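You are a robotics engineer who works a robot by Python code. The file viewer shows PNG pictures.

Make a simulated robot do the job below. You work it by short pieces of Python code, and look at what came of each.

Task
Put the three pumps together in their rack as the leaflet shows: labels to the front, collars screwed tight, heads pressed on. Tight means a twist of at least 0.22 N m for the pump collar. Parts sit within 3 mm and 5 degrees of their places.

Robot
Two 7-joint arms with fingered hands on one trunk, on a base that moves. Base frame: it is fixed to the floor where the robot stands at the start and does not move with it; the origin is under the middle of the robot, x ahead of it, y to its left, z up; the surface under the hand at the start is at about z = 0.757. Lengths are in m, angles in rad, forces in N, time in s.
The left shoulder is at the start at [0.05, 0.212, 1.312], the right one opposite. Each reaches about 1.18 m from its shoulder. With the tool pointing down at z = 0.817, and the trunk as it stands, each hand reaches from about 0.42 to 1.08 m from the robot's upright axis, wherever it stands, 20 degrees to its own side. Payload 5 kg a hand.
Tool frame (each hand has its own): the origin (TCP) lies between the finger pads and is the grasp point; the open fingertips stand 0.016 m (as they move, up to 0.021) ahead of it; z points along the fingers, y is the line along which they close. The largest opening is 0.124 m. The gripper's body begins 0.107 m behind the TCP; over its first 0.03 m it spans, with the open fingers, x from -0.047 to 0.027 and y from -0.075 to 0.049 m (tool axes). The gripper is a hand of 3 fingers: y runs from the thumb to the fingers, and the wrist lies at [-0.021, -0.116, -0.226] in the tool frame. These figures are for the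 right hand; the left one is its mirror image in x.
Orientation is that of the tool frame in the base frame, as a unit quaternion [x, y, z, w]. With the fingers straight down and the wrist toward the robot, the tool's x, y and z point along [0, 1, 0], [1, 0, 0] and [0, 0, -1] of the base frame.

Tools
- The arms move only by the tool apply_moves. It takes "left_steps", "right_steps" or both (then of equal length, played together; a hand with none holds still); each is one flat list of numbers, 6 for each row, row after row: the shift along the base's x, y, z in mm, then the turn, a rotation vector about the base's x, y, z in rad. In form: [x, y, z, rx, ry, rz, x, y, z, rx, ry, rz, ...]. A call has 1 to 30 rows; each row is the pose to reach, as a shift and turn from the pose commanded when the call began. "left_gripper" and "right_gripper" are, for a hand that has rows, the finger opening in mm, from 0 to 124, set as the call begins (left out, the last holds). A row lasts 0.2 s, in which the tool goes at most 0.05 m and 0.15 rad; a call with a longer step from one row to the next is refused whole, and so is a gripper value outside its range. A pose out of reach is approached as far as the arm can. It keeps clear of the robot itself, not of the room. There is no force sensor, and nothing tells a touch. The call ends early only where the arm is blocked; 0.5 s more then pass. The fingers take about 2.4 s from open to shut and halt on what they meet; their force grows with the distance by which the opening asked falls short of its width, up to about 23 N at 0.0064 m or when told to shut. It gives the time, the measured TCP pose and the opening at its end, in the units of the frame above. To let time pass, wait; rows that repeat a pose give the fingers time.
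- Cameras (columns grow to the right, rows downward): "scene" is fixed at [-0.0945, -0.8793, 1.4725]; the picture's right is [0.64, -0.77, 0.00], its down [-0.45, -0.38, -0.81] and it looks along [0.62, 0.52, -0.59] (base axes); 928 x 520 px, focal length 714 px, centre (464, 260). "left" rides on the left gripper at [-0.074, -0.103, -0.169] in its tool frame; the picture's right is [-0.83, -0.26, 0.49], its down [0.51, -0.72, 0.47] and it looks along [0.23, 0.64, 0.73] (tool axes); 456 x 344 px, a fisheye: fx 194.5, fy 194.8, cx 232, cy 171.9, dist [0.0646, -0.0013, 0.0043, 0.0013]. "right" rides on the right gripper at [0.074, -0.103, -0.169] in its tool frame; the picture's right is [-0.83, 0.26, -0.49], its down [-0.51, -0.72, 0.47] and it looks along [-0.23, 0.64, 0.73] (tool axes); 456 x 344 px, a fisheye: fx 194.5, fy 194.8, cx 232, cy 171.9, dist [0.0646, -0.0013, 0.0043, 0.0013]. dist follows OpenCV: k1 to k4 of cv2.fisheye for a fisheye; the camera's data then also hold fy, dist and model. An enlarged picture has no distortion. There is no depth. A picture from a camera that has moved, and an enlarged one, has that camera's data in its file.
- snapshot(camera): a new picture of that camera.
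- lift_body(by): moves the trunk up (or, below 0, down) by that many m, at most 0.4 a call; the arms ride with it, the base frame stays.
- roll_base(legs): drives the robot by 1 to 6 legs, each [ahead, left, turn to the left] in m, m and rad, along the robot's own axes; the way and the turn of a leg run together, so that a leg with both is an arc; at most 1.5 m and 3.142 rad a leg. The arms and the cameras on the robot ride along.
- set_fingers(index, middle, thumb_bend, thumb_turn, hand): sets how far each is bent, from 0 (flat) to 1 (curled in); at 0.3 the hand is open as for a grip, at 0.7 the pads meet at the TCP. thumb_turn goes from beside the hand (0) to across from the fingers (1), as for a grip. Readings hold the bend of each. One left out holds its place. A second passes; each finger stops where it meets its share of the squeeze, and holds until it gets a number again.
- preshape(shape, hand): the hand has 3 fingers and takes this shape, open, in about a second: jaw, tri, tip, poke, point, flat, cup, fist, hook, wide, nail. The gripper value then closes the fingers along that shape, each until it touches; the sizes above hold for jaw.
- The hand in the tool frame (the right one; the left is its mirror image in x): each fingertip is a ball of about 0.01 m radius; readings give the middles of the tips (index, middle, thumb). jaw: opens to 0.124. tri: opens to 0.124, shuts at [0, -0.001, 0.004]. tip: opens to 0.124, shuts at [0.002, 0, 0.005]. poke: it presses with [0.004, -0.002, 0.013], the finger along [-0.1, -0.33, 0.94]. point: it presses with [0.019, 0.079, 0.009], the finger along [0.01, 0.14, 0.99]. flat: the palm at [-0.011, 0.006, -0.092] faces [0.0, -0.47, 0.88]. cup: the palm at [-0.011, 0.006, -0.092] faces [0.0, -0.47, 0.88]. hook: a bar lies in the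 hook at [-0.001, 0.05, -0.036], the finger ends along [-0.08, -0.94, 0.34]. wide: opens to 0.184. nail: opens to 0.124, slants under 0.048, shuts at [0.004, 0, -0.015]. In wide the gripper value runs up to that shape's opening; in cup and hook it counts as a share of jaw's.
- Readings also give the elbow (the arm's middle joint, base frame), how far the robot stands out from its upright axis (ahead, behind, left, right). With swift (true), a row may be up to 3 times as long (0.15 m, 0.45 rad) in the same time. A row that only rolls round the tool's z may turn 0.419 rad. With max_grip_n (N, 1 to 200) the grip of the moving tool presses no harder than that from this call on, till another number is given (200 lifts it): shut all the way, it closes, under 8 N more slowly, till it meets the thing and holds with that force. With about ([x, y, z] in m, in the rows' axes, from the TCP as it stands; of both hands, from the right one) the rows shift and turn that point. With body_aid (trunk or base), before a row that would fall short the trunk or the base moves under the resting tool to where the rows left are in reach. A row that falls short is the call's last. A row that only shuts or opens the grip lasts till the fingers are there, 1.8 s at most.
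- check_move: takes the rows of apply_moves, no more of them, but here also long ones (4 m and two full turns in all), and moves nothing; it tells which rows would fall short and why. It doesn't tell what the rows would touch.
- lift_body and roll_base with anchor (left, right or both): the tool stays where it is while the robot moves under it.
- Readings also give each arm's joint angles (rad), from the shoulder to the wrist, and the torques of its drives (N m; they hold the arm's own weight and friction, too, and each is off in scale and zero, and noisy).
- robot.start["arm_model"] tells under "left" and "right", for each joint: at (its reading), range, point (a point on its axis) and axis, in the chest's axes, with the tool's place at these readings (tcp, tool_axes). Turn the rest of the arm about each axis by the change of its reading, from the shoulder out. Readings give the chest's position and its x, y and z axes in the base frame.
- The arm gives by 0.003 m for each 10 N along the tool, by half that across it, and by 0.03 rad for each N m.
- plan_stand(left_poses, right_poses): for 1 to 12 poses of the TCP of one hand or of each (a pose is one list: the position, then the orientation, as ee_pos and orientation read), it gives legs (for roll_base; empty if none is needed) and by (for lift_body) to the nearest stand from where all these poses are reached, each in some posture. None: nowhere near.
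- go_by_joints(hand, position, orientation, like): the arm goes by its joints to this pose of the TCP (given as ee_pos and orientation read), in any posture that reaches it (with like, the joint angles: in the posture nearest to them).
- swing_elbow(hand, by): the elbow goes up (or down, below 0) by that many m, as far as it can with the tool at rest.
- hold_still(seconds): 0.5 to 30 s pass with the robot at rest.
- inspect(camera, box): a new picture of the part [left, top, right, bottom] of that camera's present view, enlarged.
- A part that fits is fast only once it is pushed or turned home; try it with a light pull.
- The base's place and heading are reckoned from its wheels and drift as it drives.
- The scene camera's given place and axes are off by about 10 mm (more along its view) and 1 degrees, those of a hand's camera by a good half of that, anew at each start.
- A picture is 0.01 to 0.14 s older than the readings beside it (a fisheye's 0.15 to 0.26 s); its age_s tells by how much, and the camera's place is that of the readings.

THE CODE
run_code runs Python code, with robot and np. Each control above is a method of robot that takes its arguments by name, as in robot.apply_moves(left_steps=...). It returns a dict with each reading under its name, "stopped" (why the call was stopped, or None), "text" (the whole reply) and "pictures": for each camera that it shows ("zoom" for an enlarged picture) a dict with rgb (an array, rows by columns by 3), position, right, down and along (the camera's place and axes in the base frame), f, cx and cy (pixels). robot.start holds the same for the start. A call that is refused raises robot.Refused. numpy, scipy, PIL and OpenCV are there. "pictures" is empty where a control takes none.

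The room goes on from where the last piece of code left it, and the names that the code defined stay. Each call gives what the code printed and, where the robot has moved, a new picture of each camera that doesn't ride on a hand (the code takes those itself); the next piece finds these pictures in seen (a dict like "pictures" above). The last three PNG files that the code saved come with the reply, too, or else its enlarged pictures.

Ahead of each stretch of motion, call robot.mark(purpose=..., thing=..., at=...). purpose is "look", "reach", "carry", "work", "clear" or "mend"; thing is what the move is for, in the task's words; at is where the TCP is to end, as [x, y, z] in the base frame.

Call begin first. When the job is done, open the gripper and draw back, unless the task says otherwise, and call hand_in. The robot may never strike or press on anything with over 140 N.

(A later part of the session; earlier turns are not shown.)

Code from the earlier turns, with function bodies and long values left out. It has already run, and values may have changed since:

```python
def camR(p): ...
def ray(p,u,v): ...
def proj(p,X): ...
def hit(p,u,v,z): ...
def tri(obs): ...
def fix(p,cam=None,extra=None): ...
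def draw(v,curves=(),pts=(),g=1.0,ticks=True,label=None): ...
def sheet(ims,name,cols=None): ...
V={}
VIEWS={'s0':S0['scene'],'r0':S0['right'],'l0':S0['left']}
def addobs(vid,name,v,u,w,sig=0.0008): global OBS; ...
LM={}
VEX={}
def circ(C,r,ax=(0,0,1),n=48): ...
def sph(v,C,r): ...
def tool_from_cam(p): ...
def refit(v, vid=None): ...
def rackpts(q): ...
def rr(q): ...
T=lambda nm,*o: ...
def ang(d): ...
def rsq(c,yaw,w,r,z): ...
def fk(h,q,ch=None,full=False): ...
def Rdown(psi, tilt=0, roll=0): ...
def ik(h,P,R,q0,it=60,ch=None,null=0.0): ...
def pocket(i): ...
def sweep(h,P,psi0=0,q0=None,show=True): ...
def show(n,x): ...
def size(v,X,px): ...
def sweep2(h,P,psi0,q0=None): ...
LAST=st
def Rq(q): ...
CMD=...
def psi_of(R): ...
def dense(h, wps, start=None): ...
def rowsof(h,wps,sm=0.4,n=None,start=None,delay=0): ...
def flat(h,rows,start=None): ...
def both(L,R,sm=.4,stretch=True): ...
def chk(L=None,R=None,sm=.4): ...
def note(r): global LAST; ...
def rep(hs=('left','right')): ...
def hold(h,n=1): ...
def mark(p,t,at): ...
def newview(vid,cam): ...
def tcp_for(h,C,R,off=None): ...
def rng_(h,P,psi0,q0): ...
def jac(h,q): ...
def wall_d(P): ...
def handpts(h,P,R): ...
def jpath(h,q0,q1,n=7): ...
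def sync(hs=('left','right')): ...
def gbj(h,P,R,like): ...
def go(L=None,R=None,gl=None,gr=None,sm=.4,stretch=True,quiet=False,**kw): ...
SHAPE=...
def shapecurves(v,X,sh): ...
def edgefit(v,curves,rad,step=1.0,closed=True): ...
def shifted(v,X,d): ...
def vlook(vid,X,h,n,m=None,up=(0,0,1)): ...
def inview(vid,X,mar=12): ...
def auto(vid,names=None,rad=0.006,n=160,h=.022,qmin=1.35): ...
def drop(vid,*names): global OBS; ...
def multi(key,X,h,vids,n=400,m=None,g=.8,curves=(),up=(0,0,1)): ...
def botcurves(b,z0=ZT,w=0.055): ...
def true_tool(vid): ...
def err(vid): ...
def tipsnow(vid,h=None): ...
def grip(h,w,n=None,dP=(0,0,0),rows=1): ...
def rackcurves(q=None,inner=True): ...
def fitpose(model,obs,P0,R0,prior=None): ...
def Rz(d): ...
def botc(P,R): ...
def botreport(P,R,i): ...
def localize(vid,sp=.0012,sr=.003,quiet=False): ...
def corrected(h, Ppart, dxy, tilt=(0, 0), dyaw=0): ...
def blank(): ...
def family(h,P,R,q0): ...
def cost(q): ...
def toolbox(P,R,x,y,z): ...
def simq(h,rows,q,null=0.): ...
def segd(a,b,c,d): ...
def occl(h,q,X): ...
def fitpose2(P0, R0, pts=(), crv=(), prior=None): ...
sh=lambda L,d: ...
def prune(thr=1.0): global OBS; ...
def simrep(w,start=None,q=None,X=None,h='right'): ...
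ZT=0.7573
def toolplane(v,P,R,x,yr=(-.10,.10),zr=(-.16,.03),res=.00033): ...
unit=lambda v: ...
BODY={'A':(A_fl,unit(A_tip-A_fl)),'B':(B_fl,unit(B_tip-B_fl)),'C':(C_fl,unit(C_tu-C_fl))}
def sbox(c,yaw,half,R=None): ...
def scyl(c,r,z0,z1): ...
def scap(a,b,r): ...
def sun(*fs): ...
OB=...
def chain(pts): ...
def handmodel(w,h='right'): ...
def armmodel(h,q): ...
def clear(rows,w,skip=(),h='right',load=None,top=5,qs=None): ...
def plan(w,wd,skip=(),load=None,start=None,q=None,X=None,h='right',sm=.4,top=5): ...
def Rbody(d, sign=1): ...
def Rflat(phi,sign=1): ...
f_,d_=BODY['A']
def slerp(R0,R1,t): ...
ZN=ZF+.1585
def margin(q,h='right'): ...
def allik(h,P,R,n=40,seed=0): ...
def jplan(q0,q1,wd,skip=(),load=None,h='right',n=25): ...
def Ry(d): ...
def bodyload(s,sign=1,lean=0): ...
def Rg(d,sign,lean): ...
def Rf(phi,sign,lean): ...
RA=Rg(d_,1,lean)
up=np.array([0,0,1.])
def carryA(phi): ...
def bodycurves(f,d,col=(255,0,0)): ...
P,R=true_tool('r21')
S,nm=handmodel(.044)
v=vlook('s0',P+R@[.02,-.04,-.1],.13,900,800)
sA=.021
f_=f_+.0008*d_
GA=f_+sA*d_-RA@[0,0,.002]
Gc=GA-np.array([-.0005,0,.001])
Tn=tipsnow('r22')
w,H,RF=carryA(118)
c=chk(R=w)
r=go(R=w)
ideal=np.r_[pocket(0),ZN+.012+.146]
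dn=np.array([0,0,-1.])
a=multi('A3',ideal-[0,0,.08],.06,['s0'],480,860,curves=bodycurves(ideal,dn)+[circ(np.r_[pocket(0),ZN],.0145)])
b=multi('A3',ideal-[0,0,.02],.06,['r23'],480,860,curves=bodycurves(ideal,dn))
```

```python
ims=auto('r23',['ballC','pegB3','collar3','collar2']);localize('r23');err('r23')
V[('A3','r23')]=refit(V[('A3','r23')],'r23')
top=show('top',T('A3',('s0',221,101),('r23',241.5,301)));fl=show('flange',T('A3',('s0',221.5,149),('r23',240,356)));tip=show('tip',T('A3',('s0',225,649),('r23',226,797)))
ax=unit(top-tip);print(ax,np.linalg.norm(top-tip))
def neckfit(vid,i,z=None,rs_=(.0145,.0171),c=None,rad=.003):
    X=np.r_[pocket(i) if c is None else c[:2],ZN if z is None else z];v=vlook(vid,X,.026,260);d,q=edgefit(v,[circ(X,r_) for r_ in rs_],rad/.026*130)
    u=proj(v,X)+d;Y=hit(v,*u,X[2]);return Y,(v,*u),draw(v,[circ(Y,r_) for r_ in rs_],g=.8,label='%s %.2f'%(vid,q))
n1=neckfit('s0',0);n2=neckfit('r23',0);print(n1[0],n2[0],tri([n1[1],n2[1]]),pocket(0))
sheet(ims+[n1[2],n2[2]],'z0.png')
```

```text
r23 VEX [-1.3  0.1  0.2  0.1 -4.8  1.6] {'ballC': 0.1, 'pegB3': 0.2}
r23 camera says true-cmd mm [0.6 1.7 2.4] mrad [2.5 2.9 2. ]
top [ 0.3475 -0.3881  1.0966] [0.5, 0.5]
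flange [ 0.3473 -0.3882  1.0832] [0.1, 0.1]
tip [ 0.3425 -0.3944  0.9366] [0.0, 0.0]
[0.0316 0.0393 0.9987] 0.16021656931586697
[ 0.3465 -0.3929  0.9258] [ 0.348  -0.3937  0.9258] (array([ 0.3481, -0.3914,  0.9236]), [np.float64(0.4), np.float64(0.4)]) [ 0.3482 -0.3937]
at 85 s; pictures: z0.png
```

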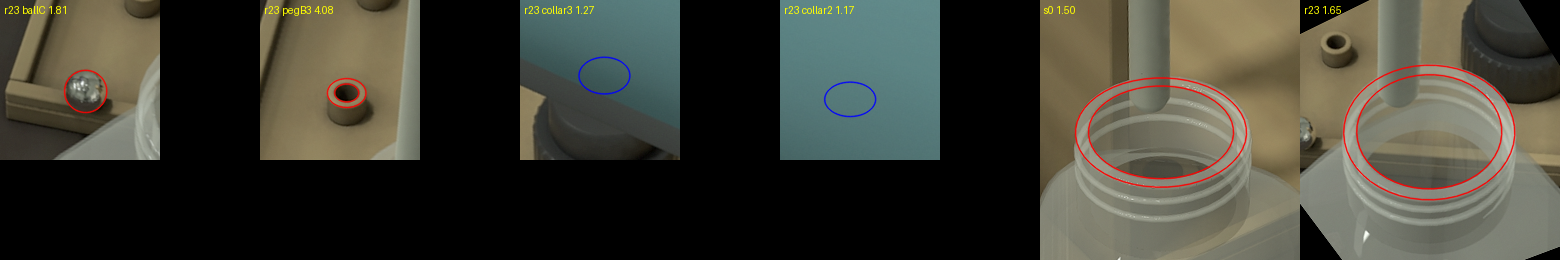

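```python
NK={0:np.array([.3473,-.3926])}
P1,R1=corrected('right',fl,NK[0]-fl[:2],ax[:2])
for z in(.965,.961,.958): clear([(np.r_[P1[:2],z],R1)],.045,['bodyA'],top=3)
w=[(P1-[0,0,.008],R1,.04,.2),(P1-[0,0,.06],R1,.09),(np.r_[P1[:2],.962],R1,.04)]
plan(w,.028,['bodyA'],X=[np.r_[pocket(0),ZN]],sm=.2)
r=go(R=w,sm=.2)
newview('r24','right');ims=auto('r24',['ballC','pegB3']);localize('r24');err('r24')
ideal=np.r_[NK[0],.962+.021]
sheet(multi('A4',ideal-[0,0,.05],.06,['s0','r24'],480,700,curves=bodycurves(ideal,dn)),'z0.png')
```

```text
clear: bottle1 10 (palm r0), bottle2 11 (palm r0), bottle0 18 (middle r0)
  clear: bottle1 7 (palm r0), bottle2 7 (palm r0), bottle0 15 (middle r0)
  clear: bottle1 4 (palm r0), bottle2 5 (palm r0), bottle0 12 (middle r0)
11 rows; q [-0.1   1.6  -0.45  1.75  0.12  1.26  2.14] elbow [ 0.07 -0.69  1.3 ] margins [1.05 0.65 1.93 0.6  2.49 0.7  0.87] err 0.000 step 0.05 view -0.041
  clear: bottle1 8 (palm r10), bottle2 8 (palm r10), bottle0 12 (middle r10), rack 118 (palm r10), stand 133 (middle r10)
11 rows
right t 87.8 cmd [ 0.3497 -0.399   0.962 ] psi 28.0 err mm [-0.1  0.6 -0.6] mrad [-2.  2. -1.] w 0.021 q [-0.08  1.62 -0.48  1.76  0.14  1.26  2.12] elbow [ 0.08 -0.69  1.3 ]
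r24 VEX [ 0.5  1.5 -1.  -4.5  0.9 -0.1] {'ballC': 3.9, 'pegB3': 9.7}
r24 camera says true-cmd mm [-1.8 -0.8 -3. ] mrad [-5.8  2.2  2.6]
at 88 s; pictures: scene, z0.png
```

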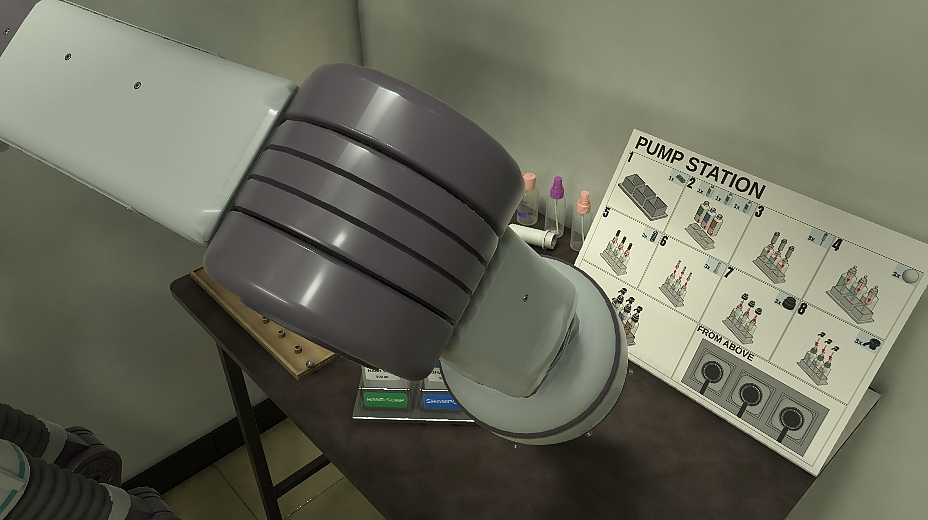

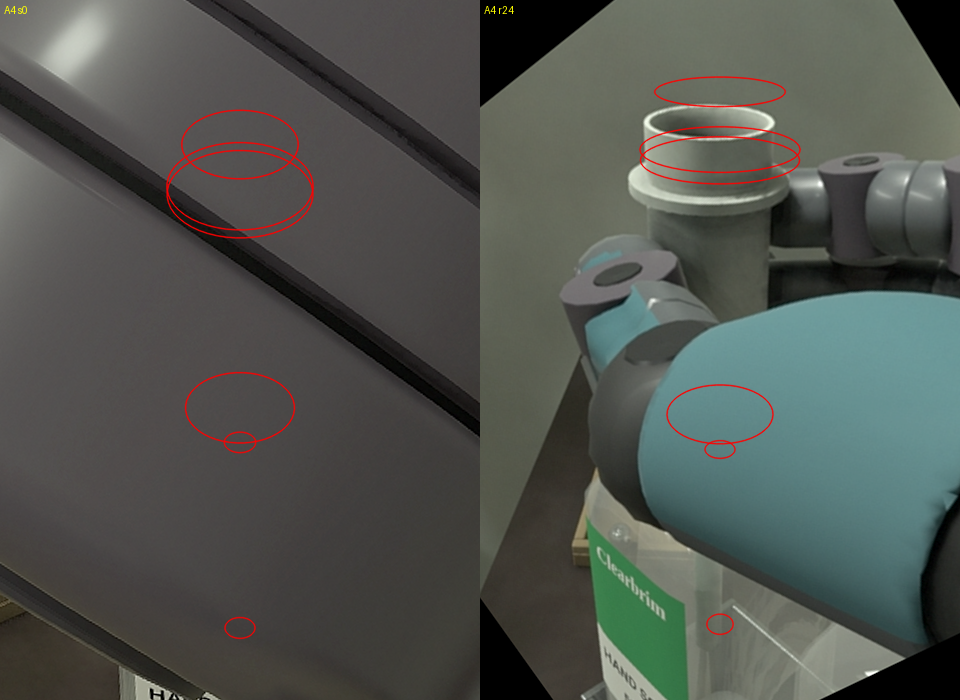

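```python
drop('r24',*SHAPE);VEX.pop('r24')
def indir(v,u,w): return camR(v['src']).T@ray(v,u+.5,w+.5)
print(indir(V[('A3','r23')],241.5,301),indir(V[('A4','r24')],229,123));print(indir(V[('A3','r23')],240,356),indir(V[('A4','r24')],229,187))
VIEWS['r24']=fix(VIEWS['r24']);err('r24');print(LAST['right_fingertips'],LAST['right_joint torques'])
sheet(multi('A4',np.r_[NK[0],.88],.06,['r24'],500,600,g=.7,curves=bodycurves(np.r_[NK[0],.962+.019],dn)),'z0.png')
```

```text
[-0.139   0.138   0.9806] [-0.1371  0.1397  0.9807]
[-0.0818  0.1763  0.9809] [-0.0782  0.1799  0.9806]
r24 camera says true-cmd mm [ 0.1  0.5 -1.4] mrad [-2.6  0.6 -0.4]
[[0.0085, 0.0188, 0.0049], [-0.0149, 0.0187, 0.0055], [0.0006, -0.0224, 0.0042]] [9.72, 40.24, 12.76, 2.45, 0.83, 1.27, 0.33]
at 88 s; pictures: z0.png
```

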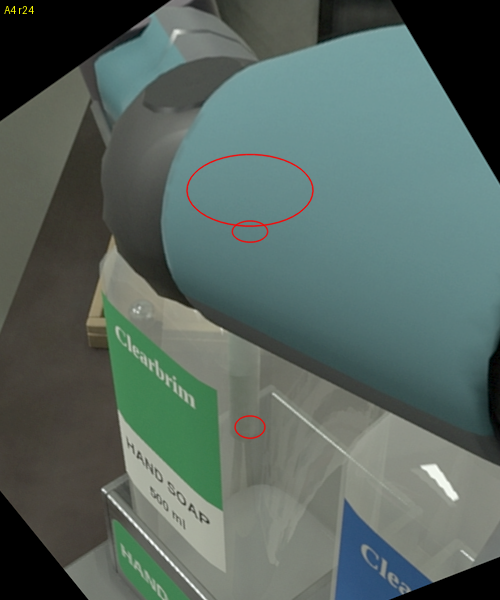

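```python
mark('clear','pump body',CMD['right'][0]+[0,0,.06])
r=grip('right',42,rows=2)
OB.pop('bodyA');OB['top0']=scyl(NK[0],.0176,ZN,ZN+.015)
newview('r25','right')
sheet(multi('A5',np.r_[NK[0],.90],.07,['r25'],500,600,g=.7,curves=bodycurves(np.r_[NK[0],ZN+.0012],dn)),'z0.png')
f_,d_=BODY['B'];sB=.023;leanB=7;RB=Rg(d_,1,leanB);GB=f_+sB*d_-RB@[0,0,.002];print(psi_of(RB),RB[:,2])
clear([(GB,RB)],.040,['bodyB'],top=8)
P,R=CMD['right']
wB=[(P+[0,0,.06],R,.15),([.47,-.35,1.06],slerp(R,RB,.4)),(GB+[-.02,-.01,.17],RB),(GB+[0,0,.075],RB,.15)]
qB=plan(wB,.040,[],X=[GB])
qg=plan([(GB,RB,.08)],.040,['bodyB'],start=[wB[-1][0],RB],q=qB,X=[GB])
c=chk(R=wB+[(GB,RB,.08)])
```

```text
t 89.4 w 0.042 tips [[0.0092, 0.0309, 0.0056], [-0.0149, 0.0302, 0.0044], [-0.0008, -0.0327, 0.0049]]
16.79469812654266 [ 0.0207 -0.0685 -0.9974]
  clear: rim -1 (thumb r0), tray 1 (thumb r0), table 4 (index r0), pis3 10 (index r0), ballB 17 (thumb r0), pis1 23 (thumb r0), bodyC 51 (middle r0), pis2 55 (thumb r0)
19 rows; q [-0.91  2.55  0.58  1.96  0.49 -0.65  1.76] elbow [ 0.45 -0.47  1.41] margins [0.24 0.02 1.98 0.35 2.27 0.73 0.9 ] err 0.000 step 0.19 view 0.113
  clear: top0 9 (middle r0), bottle1 14 (palm r0), bottle2 14 (palm r0), bottle0 21 (middle r0), pis3 38 (index r18)
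7 rows; q [-1.09  2.55  0.64  1.86  0.37 -0.67  1.79] elbow [ 0.46 -0.46  1.34] margins [0.06 0.02 1.92 0.56 2.38 1.34 1.21] err 0.000 step 0.04 view 0.050
  clear: rim -1 (thumb r6), tray 1 (thumb r6), table 4 (index r6), pis3 10 (index r5), ballB 17 (thumb r6)
24 rows: every row is in reach
right fingertips at the last pose, as now bent (base frame): [[0.709, -0.143, 0.771], [0.716, -0.166, 0.774], [0.652, -0.169, 0.773]]
at 89 s; pictures: scene, z0.png
```

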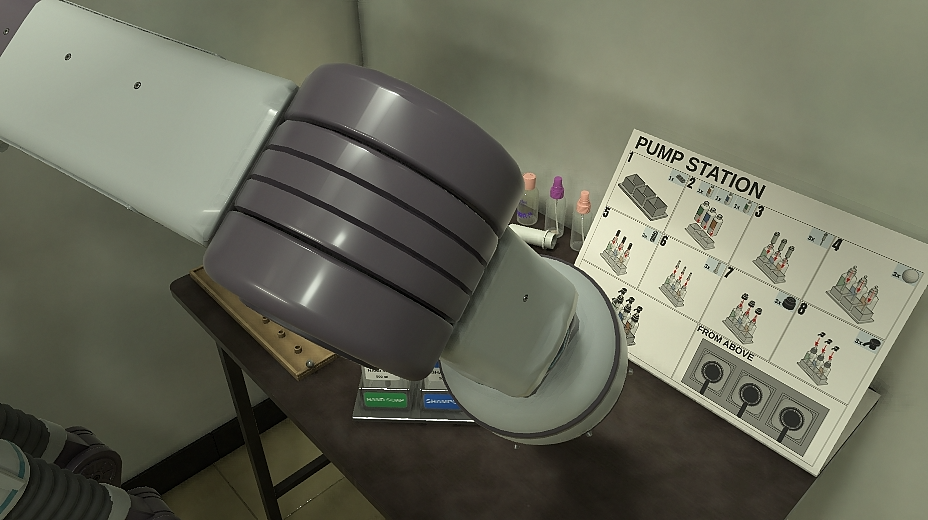

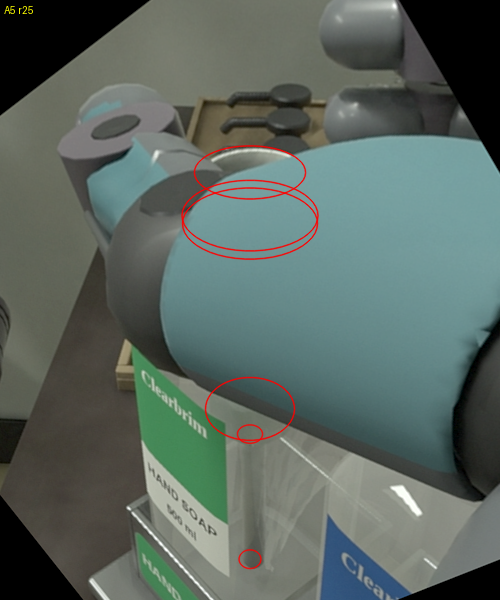

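```python
sB=.024;GB=f_+sB*d_-RB@[0,-.002,.0035]
clear([(GB,RB)],.0375,['bodyB'],top=6)
wB=[(P+[0,0,.06],R,.15),([.47,-.35,1.06],slerp(R,RB,.4)),(GB+[-.02,-.01,.17],RB),(GB+[-.003,0,.075],RB,.18),(GB+[0,0,.03],RB,.08)]
plan(wB,.036,[],X=[GB])
mark('reach','pump body',GB)
r=go(R=wB,gr=36)
newview('r26','right');ims=auto('r26');localize('r26');e,_=err('r26');Tn=tipsnow('r26');print(r['right_fingertips'])
sheet(multi('B1',f_+.04*d_,.075,['r26','s0'],600,500,curves=bodycurves(f_,d_)),'z0.png')
```

```text
clear: rim 2 (thumb r0), tray 5 (thumb r0), table 5 (index r0), pis3 9 (index r0), ballB 21 (thumb r0), pis1 25 (thumb r0)
21 rows; q [-1.02  2.55  0.62  1.9   0.42 -0.66  1.77] elbow [ 0.45 -0.47  1.37] margins [0.13 0.02 1.95 0.35 2.28 0.73 0.9 ] err 0.000 step 0.20 view 0.075
  clear: top0 7 (middle r0), bottle1 15 (palm r0), bottle2 15 (palm r0), bodyB 15 (thumb r20), pis3 16 (index r20)
21 rows
right t 94.1 cmd [ 0.6851 -0.1602  0.8082] psi 16.8 err mm [1.1 2.4 0. ] mrad [ 2. -2.  1.] w 0.0361 q [-1.05  2.5   0.69  1.9   0.45 -0.69  1.69] elbow [ 0.45 -0.48  1.35]
r26 VEX [-0.3 -0.3  0.1  0.4 -0.3  0.3] {'ballB': 0.0}
r26 camera says true-cmd mm [-0.4  1.1  1.2] mrad [ 1.2 -0.2  1.9]
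[[0.0084, 0.027, 0.0052], [-0.0158, 0.028, 0.0047], [-0.0001, -0.0292, 0.0035]]
at 94 s; pictures: scene, z0.png
```

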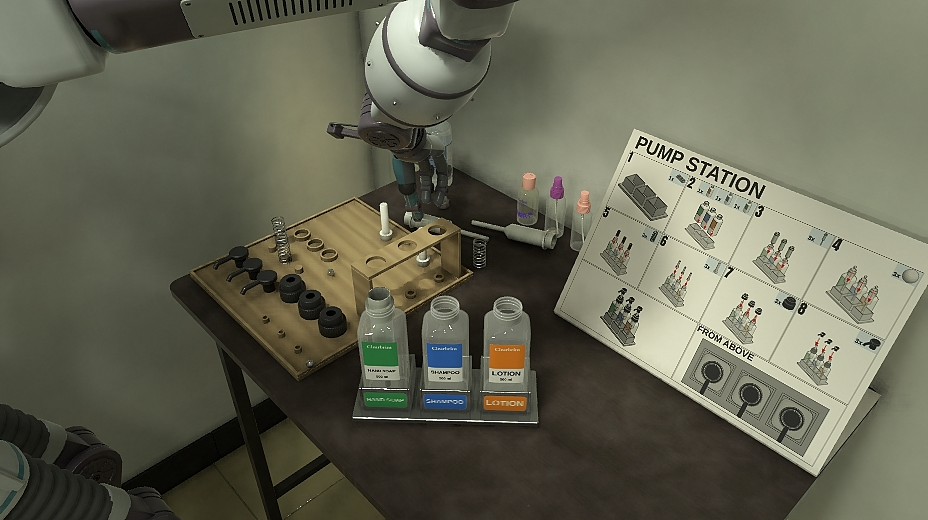

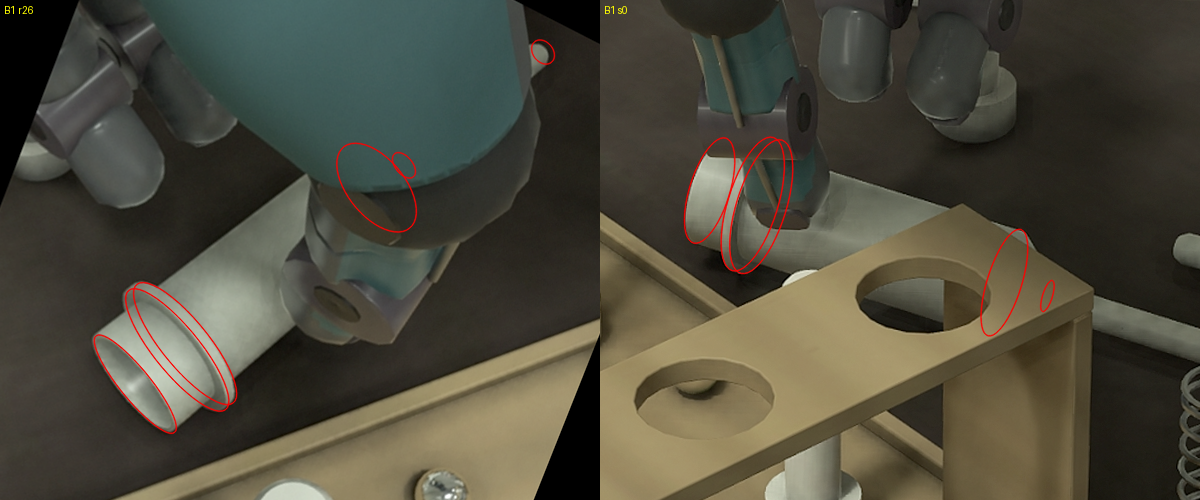

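```python
Gc=GB-np.array([0,.001,.0007])
RF=Rf(120,1,leanB);H=np.r_[pocket(1),ZN+.012+.146-sB]-RF@[0,0,.0035]
w=[(GB+[0,0,.03],RB,.08),(GB+[-.01,-.005,.16],RB),([.56,-.33,1.07],slerp(RB,RF,.55)),(H+[0.01,0.01,.015],RF),(H,RF,.08)]
r=go(R=[(Gc,RB,.06)],sm=.2)
plan(w,.028,['bodyB','rim','tray','table'],bodyload(sB,1,leanB),X=[np.r_[pocket(1),ZN],H])
r=grip('right',0,12,rows=3);assert .018<r['right_gripper_width']<.034
c=chk(R=w);assert 'every row' in c['text']
mark('carry','pump body',np.r_[H[:2],.962])
r=go(R=w);print(r['right_fingertips'])
newview('r27','right');ims=auto('r27',['ballC','pegB3']);localize('r27');err('r27')
ideal=np.r_[pocket(1),ZN+.012+.146]
a=multi('B3',ideal-[0,0,.08],.06,['s0'],480,860,curves=bodycurves(ideal,dn)[-1:])
b=multi('B3',ideal-[0,0,.06],.06,['r27'],480,860,curves=bodycurves(ideal,dn)[-1:])
n1=neckfit('s0',1);n2=neckfit('r27',1);print(n1[0],n2[0],tri([n1[1],n2[1]]),pocket(1))
sheet(a+b,'z0.png');sheet(ims+[n1[2],n2[2]],'z1.png')
```

```text
4 rows
right t 95.3 cmd [ 0.6851 -0.1612  0.7775] psi 16.8 err mm [-0.9  1.1 -0.6] mrad [ 2. -2.  1.] w 0.0362 q [-1.12  2.5   0.7   1.86  0.39 -0.69  1.71] elbow [ 0.45 -0.48  1.33]
20 rows; q [-0.4   2.15 -0.46  1.7   0.6   1.57  1.86] elbow [ 0.24 -0.62  1.47] margins [0.05 0.02 1.87 0.43 1.71 0.44 1.13] err 0.000 step 0.36 view 0.097 0.063
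  clear: bottle1 11 (load r19), pis3 11 (index r0), ballB 27 (thumb r0), pis1 27 (thumb r0), bodyC 35 (load r0)
t 96.8 w 0.0225 tips [[0.0072, 0.0197, 0.0048], [-0.0151, 0.0203, 0.0053], [-0.0005, -0.0223, 0.0029]]
20 rows: every row is in reach
right fingertips at the last pose, as now bent (base frame): [[0.411, -0.444, 1.068], [0.412, -0.447, 1.044], [0.376, -0.468, 1.06]]
20 rows
right t 101.4 cmd [ 0.3966 -0.4592  1.0602] psi 30.0 err mm [ 1.4  2.2 -0.4] mrad [ 0.  3. -4.] w 0.023 q [-0.32  2.04 -0.43  1.7   0.5   1.5   1.97] elbow [ 0.2  -0.65  1.45]
[[0.008, 0.0188, 0.0048], [-0.0147, 0.0203, 0.0056], [-0.0005, -0.0223, 0.0029]]
r27 VEX [ 1.6 -1.   0.3  4.3 10.2 -3. ] {'pegB3': 0.1}
r27 camera says true-cmd mm [ 3.1 -0.6 -2.2] mrad [ -6.6  -6.4 -10.4]
[ 0.3941 -0.457   0.9258] [ 0.3974 -0.4603  0.9258] (array([ 0.3976, -0.4549,  0.921 ]), [np.float64(1.3), np.float64(1.3)]) [ 0.3949 -0.4561]
at 101 s; pictures: scene, z0.png, z1.png
```

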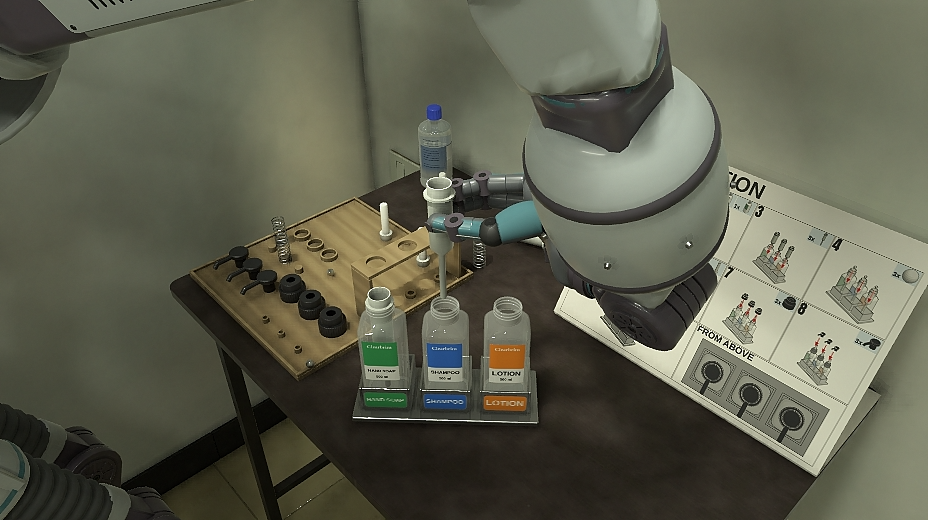

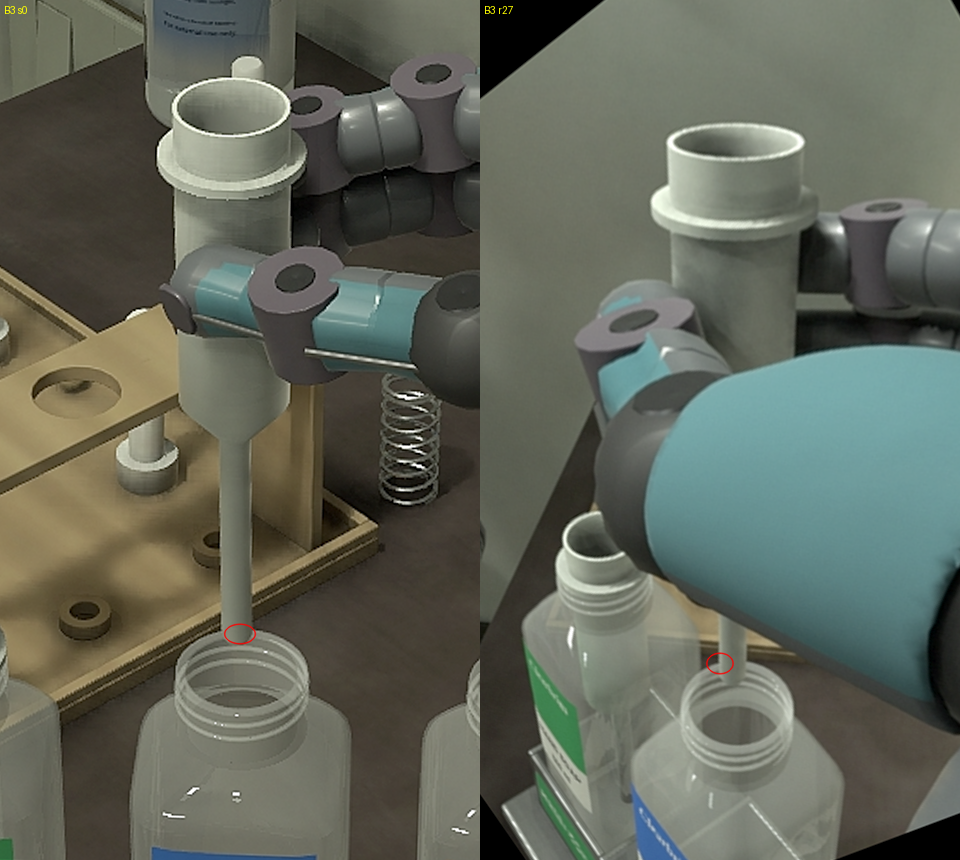

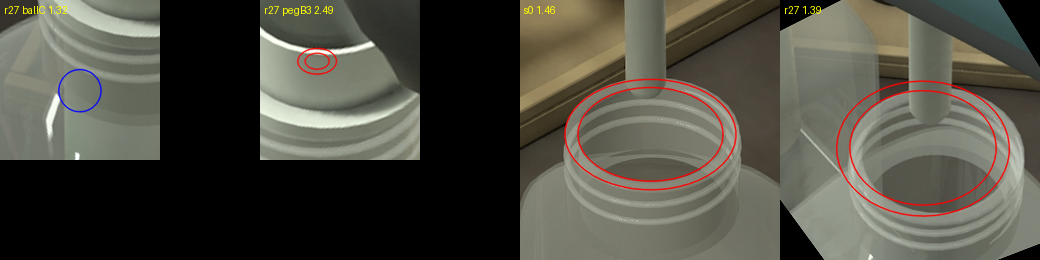

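```python
def unloc(vid):
    drop(vid,*LM);VEX.pop(vid,None);VIEWS[vid]=fix(VIEWS[vid])
unloc('r27');err('r27')
n2=neckfit('r27',1);print(n1[0],n2[0],tri([n1[1],n2[1]]))
LM['neck1']=np.r_[(n1[0][:2]+pocket(1))/2,ZN-.0005];addobs('r27','neck1',*n2[1]);localize('r27');err('r27')
V[('B3','r27')]=refit(V[('B3','r27')],'r27')
top=show('top',T('B3',('s0',231,107),('r27',256,142)));fl=show('flange',T('B3',('s0',231.5,158),('r27',254.5,208)));tip=show('tip',T('B3',('s0',237,637),('r27',252,678)))
ax=unit(top-tip);print(ax,np.linalg.norm(top-tip),LM['neck1'])
sheet([n2[2]],'z0.png')
```

```text
r27 camera says true-cmd mm [-0.4  0.4 -0.3] mrad [ 0.3 -1.9 -2.4]
[ 0.3941 -0.457   0.9258] [ 0.3963 -0.459   0.9258] (array([ 0.3964, -0.4555,  0.9226]), [np.float64(0.8), np.float64(0.8)])
r27 VEX [-1.5  0.6  0.2 -0.7 -2.1  1.3] {'neck1': 0.1}
r27 camera says true-cmd mm [-2.   1.4  0.7] mrad [ 1.9 -0.4 -1.2]
top [ 0.3932 -0.4551  1.0974] [0.2, 0.2]
flange [ 0.3929 -0.4554  1.0838] [0.2, 0.2]
tip [ 0.3927 -0.4572  0.9385] [0.0, 0.0]
[0.0028 0.0134 0.9999] 0.15898040482690542 [ 0.3945 -0.4566  0.9253]
at 101 s; pictures: z0.png
```

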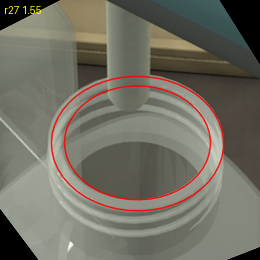

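```python
P1,R1=corrected('right',fl,LM['neck1'][:2]-fl[:2],ax[:2])
w=[(P1-[0,0,.008],R1,.05,.2),(P1-[0,0,.06],R1,.1),(np.r_[P1[:2],.960],R1,.04)]
plan(w,.028,['bodyB'],X=[np.r_[pocket(1),ZN]],sm=.2)
r=go(R=w,sm=.2)
newview('r28','right');err('r28')
ideal=np.r_[LM['neck1'][:2],.960+.0236]
sheet(multi('B4',ideal-[0,0,.05],.06,['s0','r28'],400,600,curves=bodycurves(ideal,dn)),'z0.png')
```

```text
10 rows; q [-0.76  1.94 -0.06  1.54  0.45  1.49  1.93] elbow [ 0.22 -0.66  1.36] margins [0.4  0.54 2.16 0.83 2.37 0.5  1.03] err 0.000 step 0.07 view 0.055
  clear: bottle2 7 (palm r9), bottle1 9 (middle r9), top0 56 (thumb r9), bottle0 60 (thumb r9), rack 119 (palm r9)
10 rows
right t 103.9 cmd [ 0.3982 -0.46    0.96  ] psi 30.0 err mm [ 1.5 -0.7 -0.2] mrad [ 3.  5. -3.] w 0.0233 q [-0.76  1.94 -0.06  1.54  0.45  1.49  1.93] elbow [ 0.22 -0.66  1.36]
r28 camera says true-cmd mm [-0.2 -0.5  0.3] mrad [0.7 1.9 0.2]
at 104 s; pictures: scene, z0.png
```

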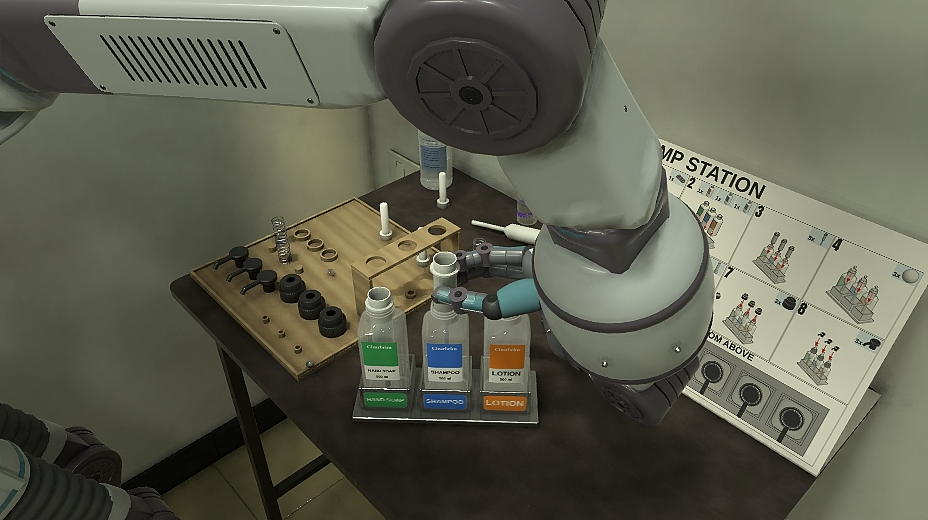

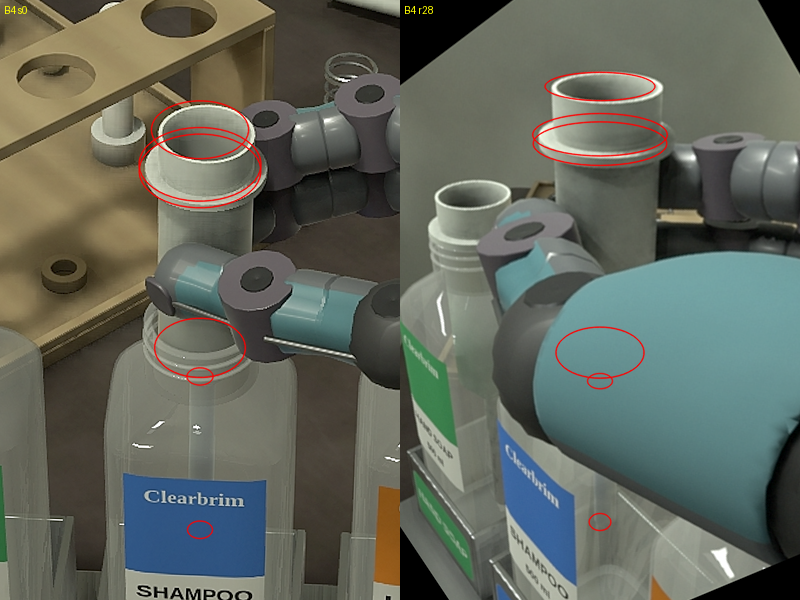

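```python
mark('clear','pump body',CMD['right'][0]+[0,0,.06])
r=grip('right',42,rows=2)
OB.pop('bodyB');OB['top1']=scyl(pocket(1),.0176,ZN,ZN+.015)
f_,d_=BODY['C'];sT_=.108
def mind(P,R,w,skip=(),load=None):
    S,nm=handmodel(w)
    if load is not None: S=np.r_[S,load]
    X=P+S[:,:3]@R.T;o=sorted(((f(X)-S[:,3]).min(),n_) for n_,f in OB.items() if n_ not in skip);return o[0]
RT=Rdown(ang(d_)-90);GT=np.r_[(f_+sT_*d_)[:2],ZT+.0175]+RT@[.003,0,0]
clear([(GT,RT)],.024,['bodyC'])
res=[]
for dpsi in(10,0,-10,-20,-30,-45):
    for dx in np.arange(-.11,-.029,.01):
        for dy in np.arange(-.12,.061,.015):
            D=Rz(dpsi);G2=GT+[dx,dy,0];f2=G2+D@(f_-GT);d2=D@d_;R2=Rg(d2,-1,7);G3=f2+.028*d2-R2@[0,0,.0035]
            bl=np.array([np.r_[f2+t*d2,r_] for t,r_ in[(-.005,.017),(.02,.014),(.045,.014),(.065,.014),(.1,.004),(.143,.004)]])
            m3=min(((f(bl[:,:3])-bl[:,3]).min(),n_) for n_,f in OB.items() if n_ not in('bodyC','table'))
            m=min(mind(G2,D@RT,.024,['bodyC','table']),mind(G3,R2,.04,['bodyC','table']),m3);res.append((m[0],dpsi,dx,dy,m[1]))
for x in sorted(res,key=lambda x:-(min(x[0],.016)-.03*np.hypot(x[2],x[3])-.00002*abs(x[1])))[:8]: print(np.round(x[:4],3),x[4])
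sheet(multi('B5',np.r_[pocket(1),.91],.06,['s0'],400,400,curves=bodycurves(np.r_[pocket(1),ZN],dn)),'z0.png')
```

```text
t 105.4 w 0.0425 tips [[0.0076, 0.0315, 0.0046], [-0.0159, 0.0302, 0.0054], [0.0006, -0.032, 0.0038]]
  clear: violet -2 (middle r0), table 2 (index r0), wall 36 (middle r0), purple 46 (palm r0), sprT 50 (thumb r0)
[  0.02  -20.     -0.04   -0.015] violet
[  0.017 -20.     -0.05   -0.015] sprT
[  0.02  -45.     -0.03   -0.045] purple
[  0.015 -10.     -0.05    0.   ] sprT
[  0.015 -30.     -0.04   -0.03 ] sprT
[ 0.014  0.    -0.07   0.   ] sprT
[  0.013 -10.     -0.06    0.   ] sprT
[  0.013 -45.     -0.04   -0.03 ] sprT
at 105 s; pictures: scene, z0.png
```

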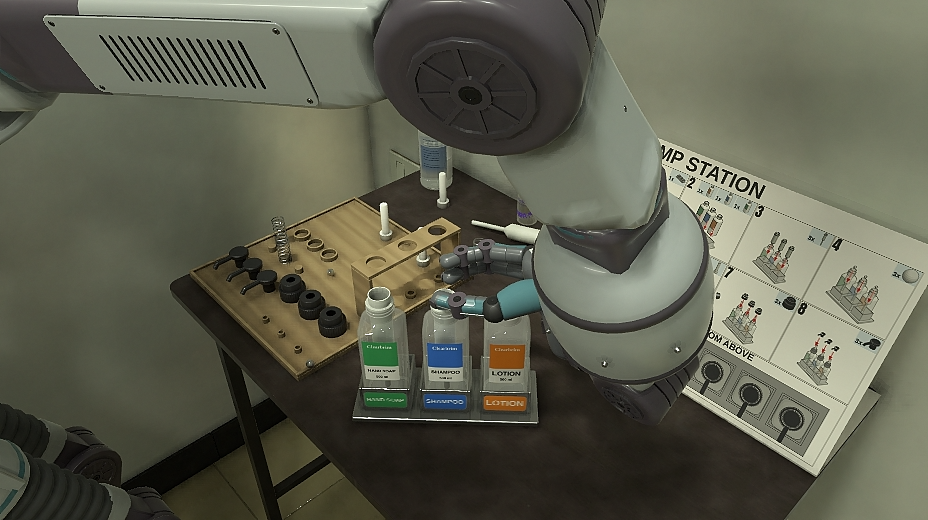

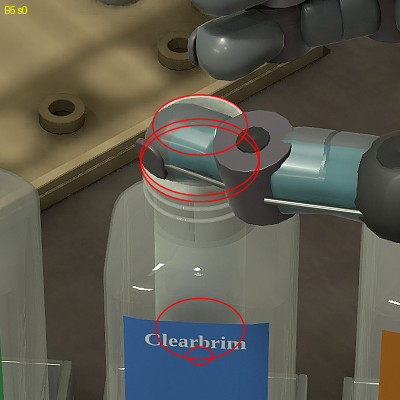

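```python
D=Rz(-20);f2=GT+[-.045,-.015,0]+D@(f_-GT);d2=D@d_
GT=np.r_[(f_+.122*d_)[:2],ZT+.0175]+RT@[.003,0,0];G2=f2+D@(GT-f_);R2=D@RT
clear([(GT,RT)],.022,['bodyC']);clear([(G2,R2)],.04,['bodyC'])
leanC=3;sC=.028;RC=Rg(d2,-1,leanC);GC=f2+sC*d2-RC@[0,0,.0035];clear([(GC,RC)],.04,['bodyC'])
P,R=CMD['right']
wT=[(P+[0,0,.06],R,.15),([.52,-.39,1.06],slerp(R,RT,.4)),(GT+[-.025,.0,.17],RT),(GT+[-.003,0,.075],RT,.18),(GT+[0,0,.03],RT,.08)]
q=plan(wT,.022,[],X=[GT])
q=plan([(GT,RT),(G2,R2),(GC,RC)],.03,['bodyC'],start=[wT[-1][0],RT],q=q,X=[GC]);qC=q
for phi in(20,45,60):
    RF=Rf(phi,-1,leanC);H=np.r_[pocket(2),ZN+.012+.146-sC]-RF@[0,0,.0035];print(phi)
    w=[(GC+[0,0,.03],RC,.08),(GC+[-.01,0,.17],RC),([.58,-.44,1.07],slerp(RC,RF,.55)),(H+[0.01,0.0,.015],RF),(H,RF,.08)]
    q=plan(w,.028,['bodyC','table'],bodyload(sC,-1,leanC),[GC,RC],qC,X=[np.r_[pocket(2),ZN],H])
    plan([(np.r_[H[:2],.95],RF,.08)],.042,['bodyC'],None,[H,RF],q,[np.r_[pocket(2),ZN]],top=3)
c=chk(R=wT+[(GT,RT),(G2,R2),(GC,RC)]);blank()
```

```text
clear: table 2 (index r0), violet 11 (middle r0), wall 42 (middle r0), sprT 56 (thumb r0), purple 60 (palm r0)
  clear: table 2 (index r0), violet 19 (middle r0), sprT 31 (thumb r0), rim 37 (thumb r0), tray 39 (thumb r0)
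  clear: table 5 (index r0), sprT 18 (thumb r0), purple 26 (index r0), peach 31 (middle r0), rim 44 (thumb r0)
21 rows; q [-0.99  2.53  0.52  1.69  0.45 -0.39  1.81] elbow [ 0.45 -0.47  1.38] margins [0.16 0.02 2.05 0.56 2.21 0.52 1.03] err 0.000 step 0.19 view 0.073
  clear: top1 2 (middle r0), violet 12 (middle r20), bottle2 13 (palm r0), bottle1 16 (middle r0), bodyC 23 (middle r20)
8 rows; q [-1.03  2.32  0.54  1.78  0.42 -0.61  1.94] elbow [ 0.39 -0.55  1.35] margins [0.08 0.04 1.96 0.73 2.4  1.31 1.02] err 0.000 step 0.11 view 0.044
  clear: sprT -10 (thumb r5), table 2 (index r2), violet 8 (middle r2), purple 29 (index r6), peach 33 (middle r7)
20
26 rows; q [ 0.68  1.94 -1.28  1.93 -2.57 -1.22  2.14] elbow [ 0.01 -0.67  1.45] margins [0.13 0.25 1.29 0.21 0.29 0.79 0.7 ] err 0.000 step 0.38 view -0.070 -0.060
  clear: bottle2 11 (load r25), sprT 20 (thumb r0), purple 29 (index r0), peach 34 (middle r0), stand 46 (thumb r0)
9 rows; q [ 0.64  1.75 -1.33  1.79 -2.6  -1.21  2.05] elbow [ 0.04 -0.69  1.36] margins [1.79 0.63 1.24 0.59 0.26 0.79 0.87] err 0.000 step 0.03 view -0.057
  clear: top1 -5 (index r8), bottle1 6 (index r8), bottle2 10 (index r8)
45
28 rows; q [ 0.21  1.88 -0.77  1.67 -2.84 -1.57  2.27] elbow [ 0.09 -0.68  1.43] margins [0.13 0.25 1.49 0.29 0.02 0.44 0.22] err 0.000 step 0.57 view 0.002 -0.034
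  clear: bottle2 11 (load r27), sprT 20 (thumb r0), purple 29 (index r0), peach 34 (middle r0), stand 46 (thumb r0)
9 rows; q [-0.41  1.78 -0.3   1.53 -2.84 -1.56  2.14] elbow [ 0.13 -0.68  1.35] margins [0.74 0.69 1.8  0.85 0.02 0.44 0.74] err 0.000 step 0.11 view -0.020
  clear: bottle2 10 (index r8), top1 13 (index r8), bottle1 18 (index r8)
60
29 rows; q [-0.34  2.03 -0.41  1.53 -2.84 -1.81  2.1 ] elbow [ 0.2  -0.65  1.45] margins [0.13 0.25 1.59 0.33 0.02 0.19 0.02] err 0.000 step 0.73 view 0.030 0.029
  clear: bottle2 11 (load r28), sprT 20 (thumb r0), purple 29 (index r0), peach 34 (middle r0), stand 46 (thumb r0)
9 rows; q [-0.78  2.   -0.11  1.39 -2.84 -1.79  1.99] elbow [ 0.24 -0.65  1.36] margins [0.37 0.53 2.16 0.99 0.02 0.2  0.91] err 0.000 step 0.07 view 0.027
  clear: bottle2 10 (index r8), top1 23 (index r8), bottle1 26 (index r8)
26 rows: every row is in reach
right fingertips at the last pose, as now bent (base frame): [[0.736, -0.346, 0.772], [0.732, -0.37, 0.772], [0.672, -0.347, 0.774]]
at 105 s; pictures: scene, z0.png
```

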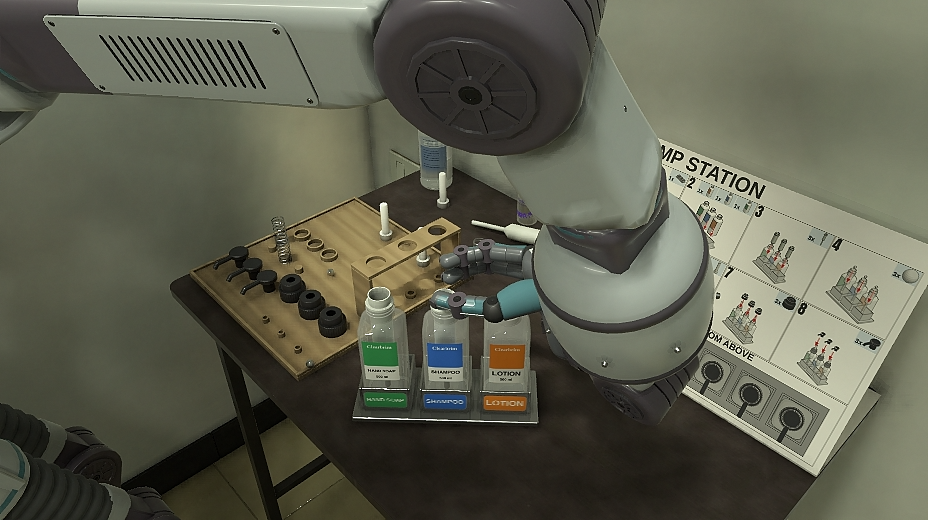

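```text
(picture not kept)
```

```python
r=go(R=[(P+[0,0,.035],R,.15)],sm=.2,quiet=True)
mark('reach','pump body',GT)
wT=[(P+[0.01,0,.07],R,.2),([.52,-.39,1.06],slerp(R,RT,.4)),(GT+[-.025,.0,.17],RT),(GT+[-.003,0,.075],RT,.18),(GT+[0,0,.03],RT,.08)]
r=go(R=wT,gr=22)
newview('r29','right');ims=auto('r29');localize('r29');e,_=err('r29');Tn=tipsnow('r29');print(r['right_fingertips'])
tc_=[(sph(VIEWS['s0'],t,.0088),(255,255,0)) for t in Tn]
sheet(multi('C1',f_+.09*d_,.075,['r29'],600,500,curves=bodycurves(f_,d_))+multi('C1',f_+.09*d_+[0,0,.02],.095,['s0'],600,500,curves=bodycurves(f_,d_)+tc_),'z0.png')
```

```text
20 rows
right t 110.9 cmd [ 0.7553 -0.2394  0.8048] psi 13.3 err mm [-1.1  2.5 -1.9] mrad [3. 0. 3.] w 0.0211 q [-1.06  2.45  0.66  1.68  0.57 -0.44  1.58] elbow [ 0.43 -0.5   1.35]
r29 VEX [-0.6  1.2 -3.7 -1.7 -1.7 -0.5] {'ballB': 0.1}
r29 camera says true-cmd mm [-2.1  1.9  0.7] mrad [0.8 4.7 7.1]
[[0.0073, 0.0205, 0.0045], [-0.0157, 0.0199, 0.0053], [0.0002, -0.0222, 0.0042]]
at 111 s; pictures: scene, z0.png
```

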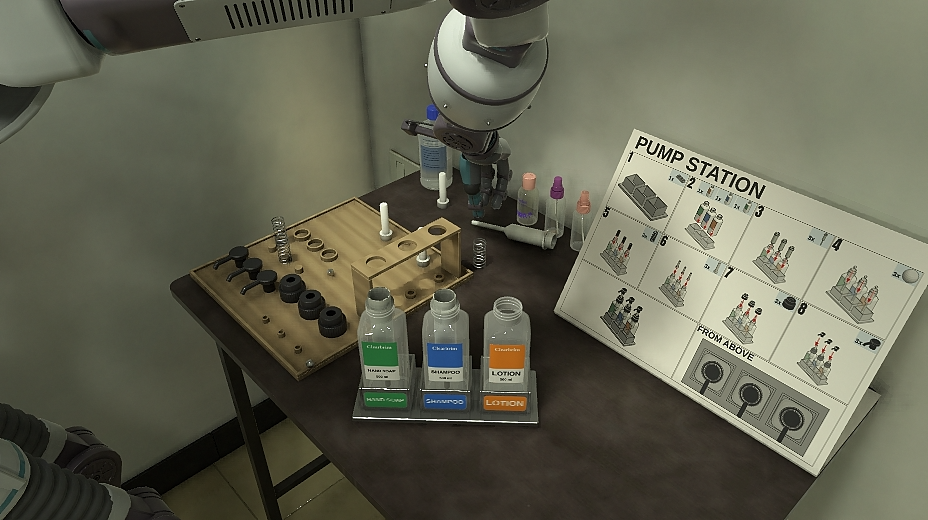

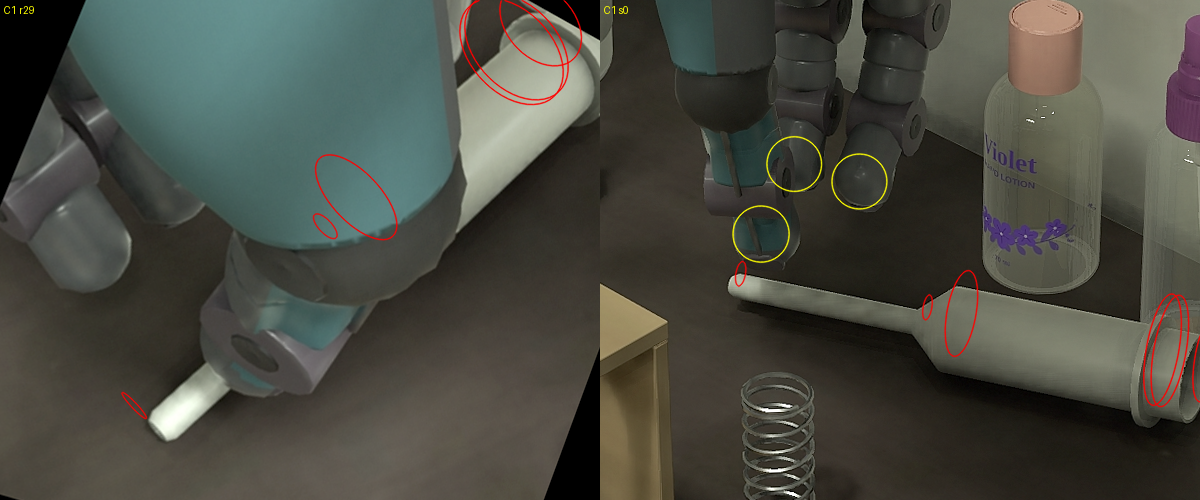

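```python
unloc('r29');err('r29');V[('C1','r29')]=refit(V[('C1','r29')],'r29')
def bodyfit(f0,d0,crv,pts=(),flat_=True):
    R0=np.array([unit(np.cross([0,0,1],d0)),np.cross(d0,unit(np.cross([0,0,1],d0))),d0]).T
    P,R,res_=fitpose2(f0,R0,pts,crv,prior=lambda P,R:[(R[:,0]@R0[:,1])*10]);return P,R[:,2],res_
tip=show('tip',T('C1',('r29',160,428),('s0',134,286)))
v=V[('C1','s0')];print('tip on z',hit(v,134,286,.7672),hit(V[('C1','r29')],160,428,.7672),'tube root',hit(v,316,321,.7709),'flange',hit(v,549,373,.7755))
Tn=tipsnow('r29');tc_=[(sph(VIEWS['s0'],t,.0088),(255,255,0)) for t in Tn]
f_=hit(v,549,373,.7755);d_=unit(hit(v,134,286,.7672)-f_);print(f_,d_,np.linalg.norm(hit(v,134,286,.7672)-f_))
sheet([draw(V[('C1','r29')],bodycurves(f_,d_),g=.8),draw(v,bodycurves(f_,d_)+tc_,g=.8)],'z0.png')
```

```text
r29 camera says true-cmd mm [ 1.8  1.9 -0.8] mrad [1.  2.3 6.8]
tip [ 0.7455 -0.2208  0.7659] [0.5, 0.5]
tip on z [ 0.7436 -0.2216  0.7672] [ 0.7456 -0.2208  0.7672] tube root [ 0.7572 -0.2841  0.7709] flange [ 0.7705 -0.3631  0.7755]
[ 0.7705 -0.3631  0.7755] [-0.1865  0.9808 -0.0575] 0.14429220045660565
at 111 s; pictures: z0.png
```

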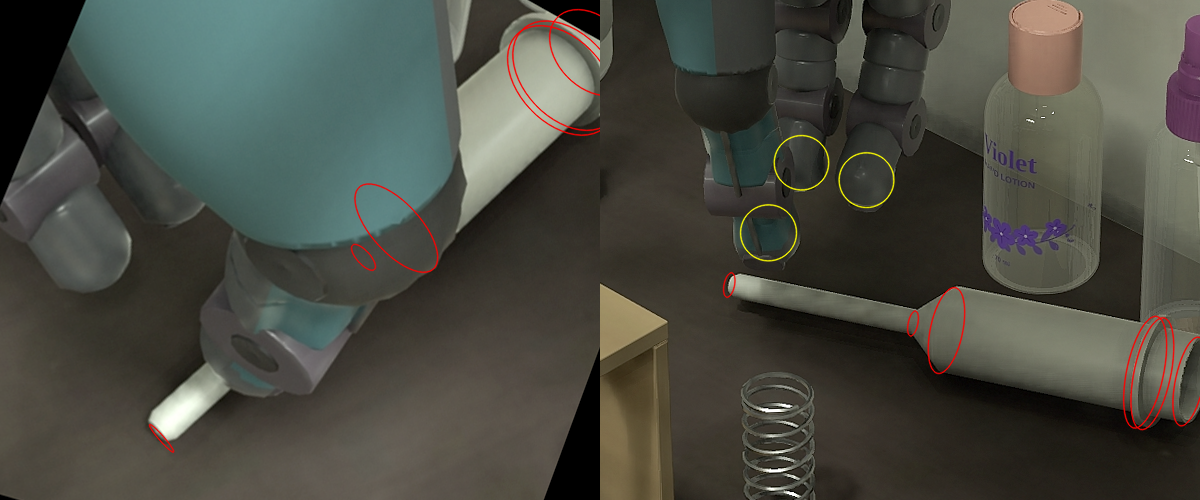

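```python
f_=f_+.001*d_;BODY['C']=(f_,d_);OB['bodyC']=sun(scap(f_-.004*d_,f_+.066*d_,.014),scap(f_+.07*d_,f_+.143*d_,.004))
RT=Rdown(ang(d_)-90);GT=np.r_[(f_+.119*d_)[:2],ZT+.0175]+RT@[.003,0,0];D=Rz(ang(d2)-ang(d_));G2=f2+D@(GT-f_);R2=D@RT
Ee=np.array([.0005,.002,-.0008])
clear([(GT,RT)],.022,['bodyC'])
r=go(R=[(GT-Ee+[0,0,.018],RT,.06),(GT-Ee,RT,.05)],sm=.2)
r=grip('right',0,8,rows=3);assert r['right_gripper_width']>.002
mark('carry','pump body',G2)
w=[(GT-Ee+[0,0,.006],RT,.04),(G2-Ee+[0,0,.006],R2,.08,.4),(G2-Ee,R2,.03)]
plan(w,.008,['bodyC'],sm=.2)
r=go(R=w,sm=.2);print(r['right_fingertips'])
newview('r30','right');err('r30')
sheet(multi('C2',f2+.07*d2,.085,['r30','s0'],600,500,curves=bodycurves(f2,d2)),'z0.png')
```

```text
clear: table 2 (index r0), violet 10 (middle r0), wall 49 (middle r0), sprT 50 (thumb r0), purple 59 (palm r0)
5 rows
right t 112.3 cmd [ 0.7471 -0.2445  0.7756] psi 10.8 err mm [ 0.1  0.2 -0.8] mrad [1. 2. 5.] w 0.0211 q [-1.13  2.43  0.7   1.67  0.51 -0.48  1.63] elbow [ 0.43 -0.51  1.32]
t 114.0 w 0.0015 tips [[0.0094, 0.0077, 0.0052], [-0.0158, 0.0108, 0.0054], [0.0002, -0.0138, 0.0036]]
Traceback (most recent call last):
  File "code89", line 7, in <module>
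    r=grip('right',0,8,rows=3);assert r['right_gripper_width']>.002
                                      ^^^^^^^^^^^^^^^^^^^^^^^^^^^^^
AssertionError
at 114 s; pictures: scene
```

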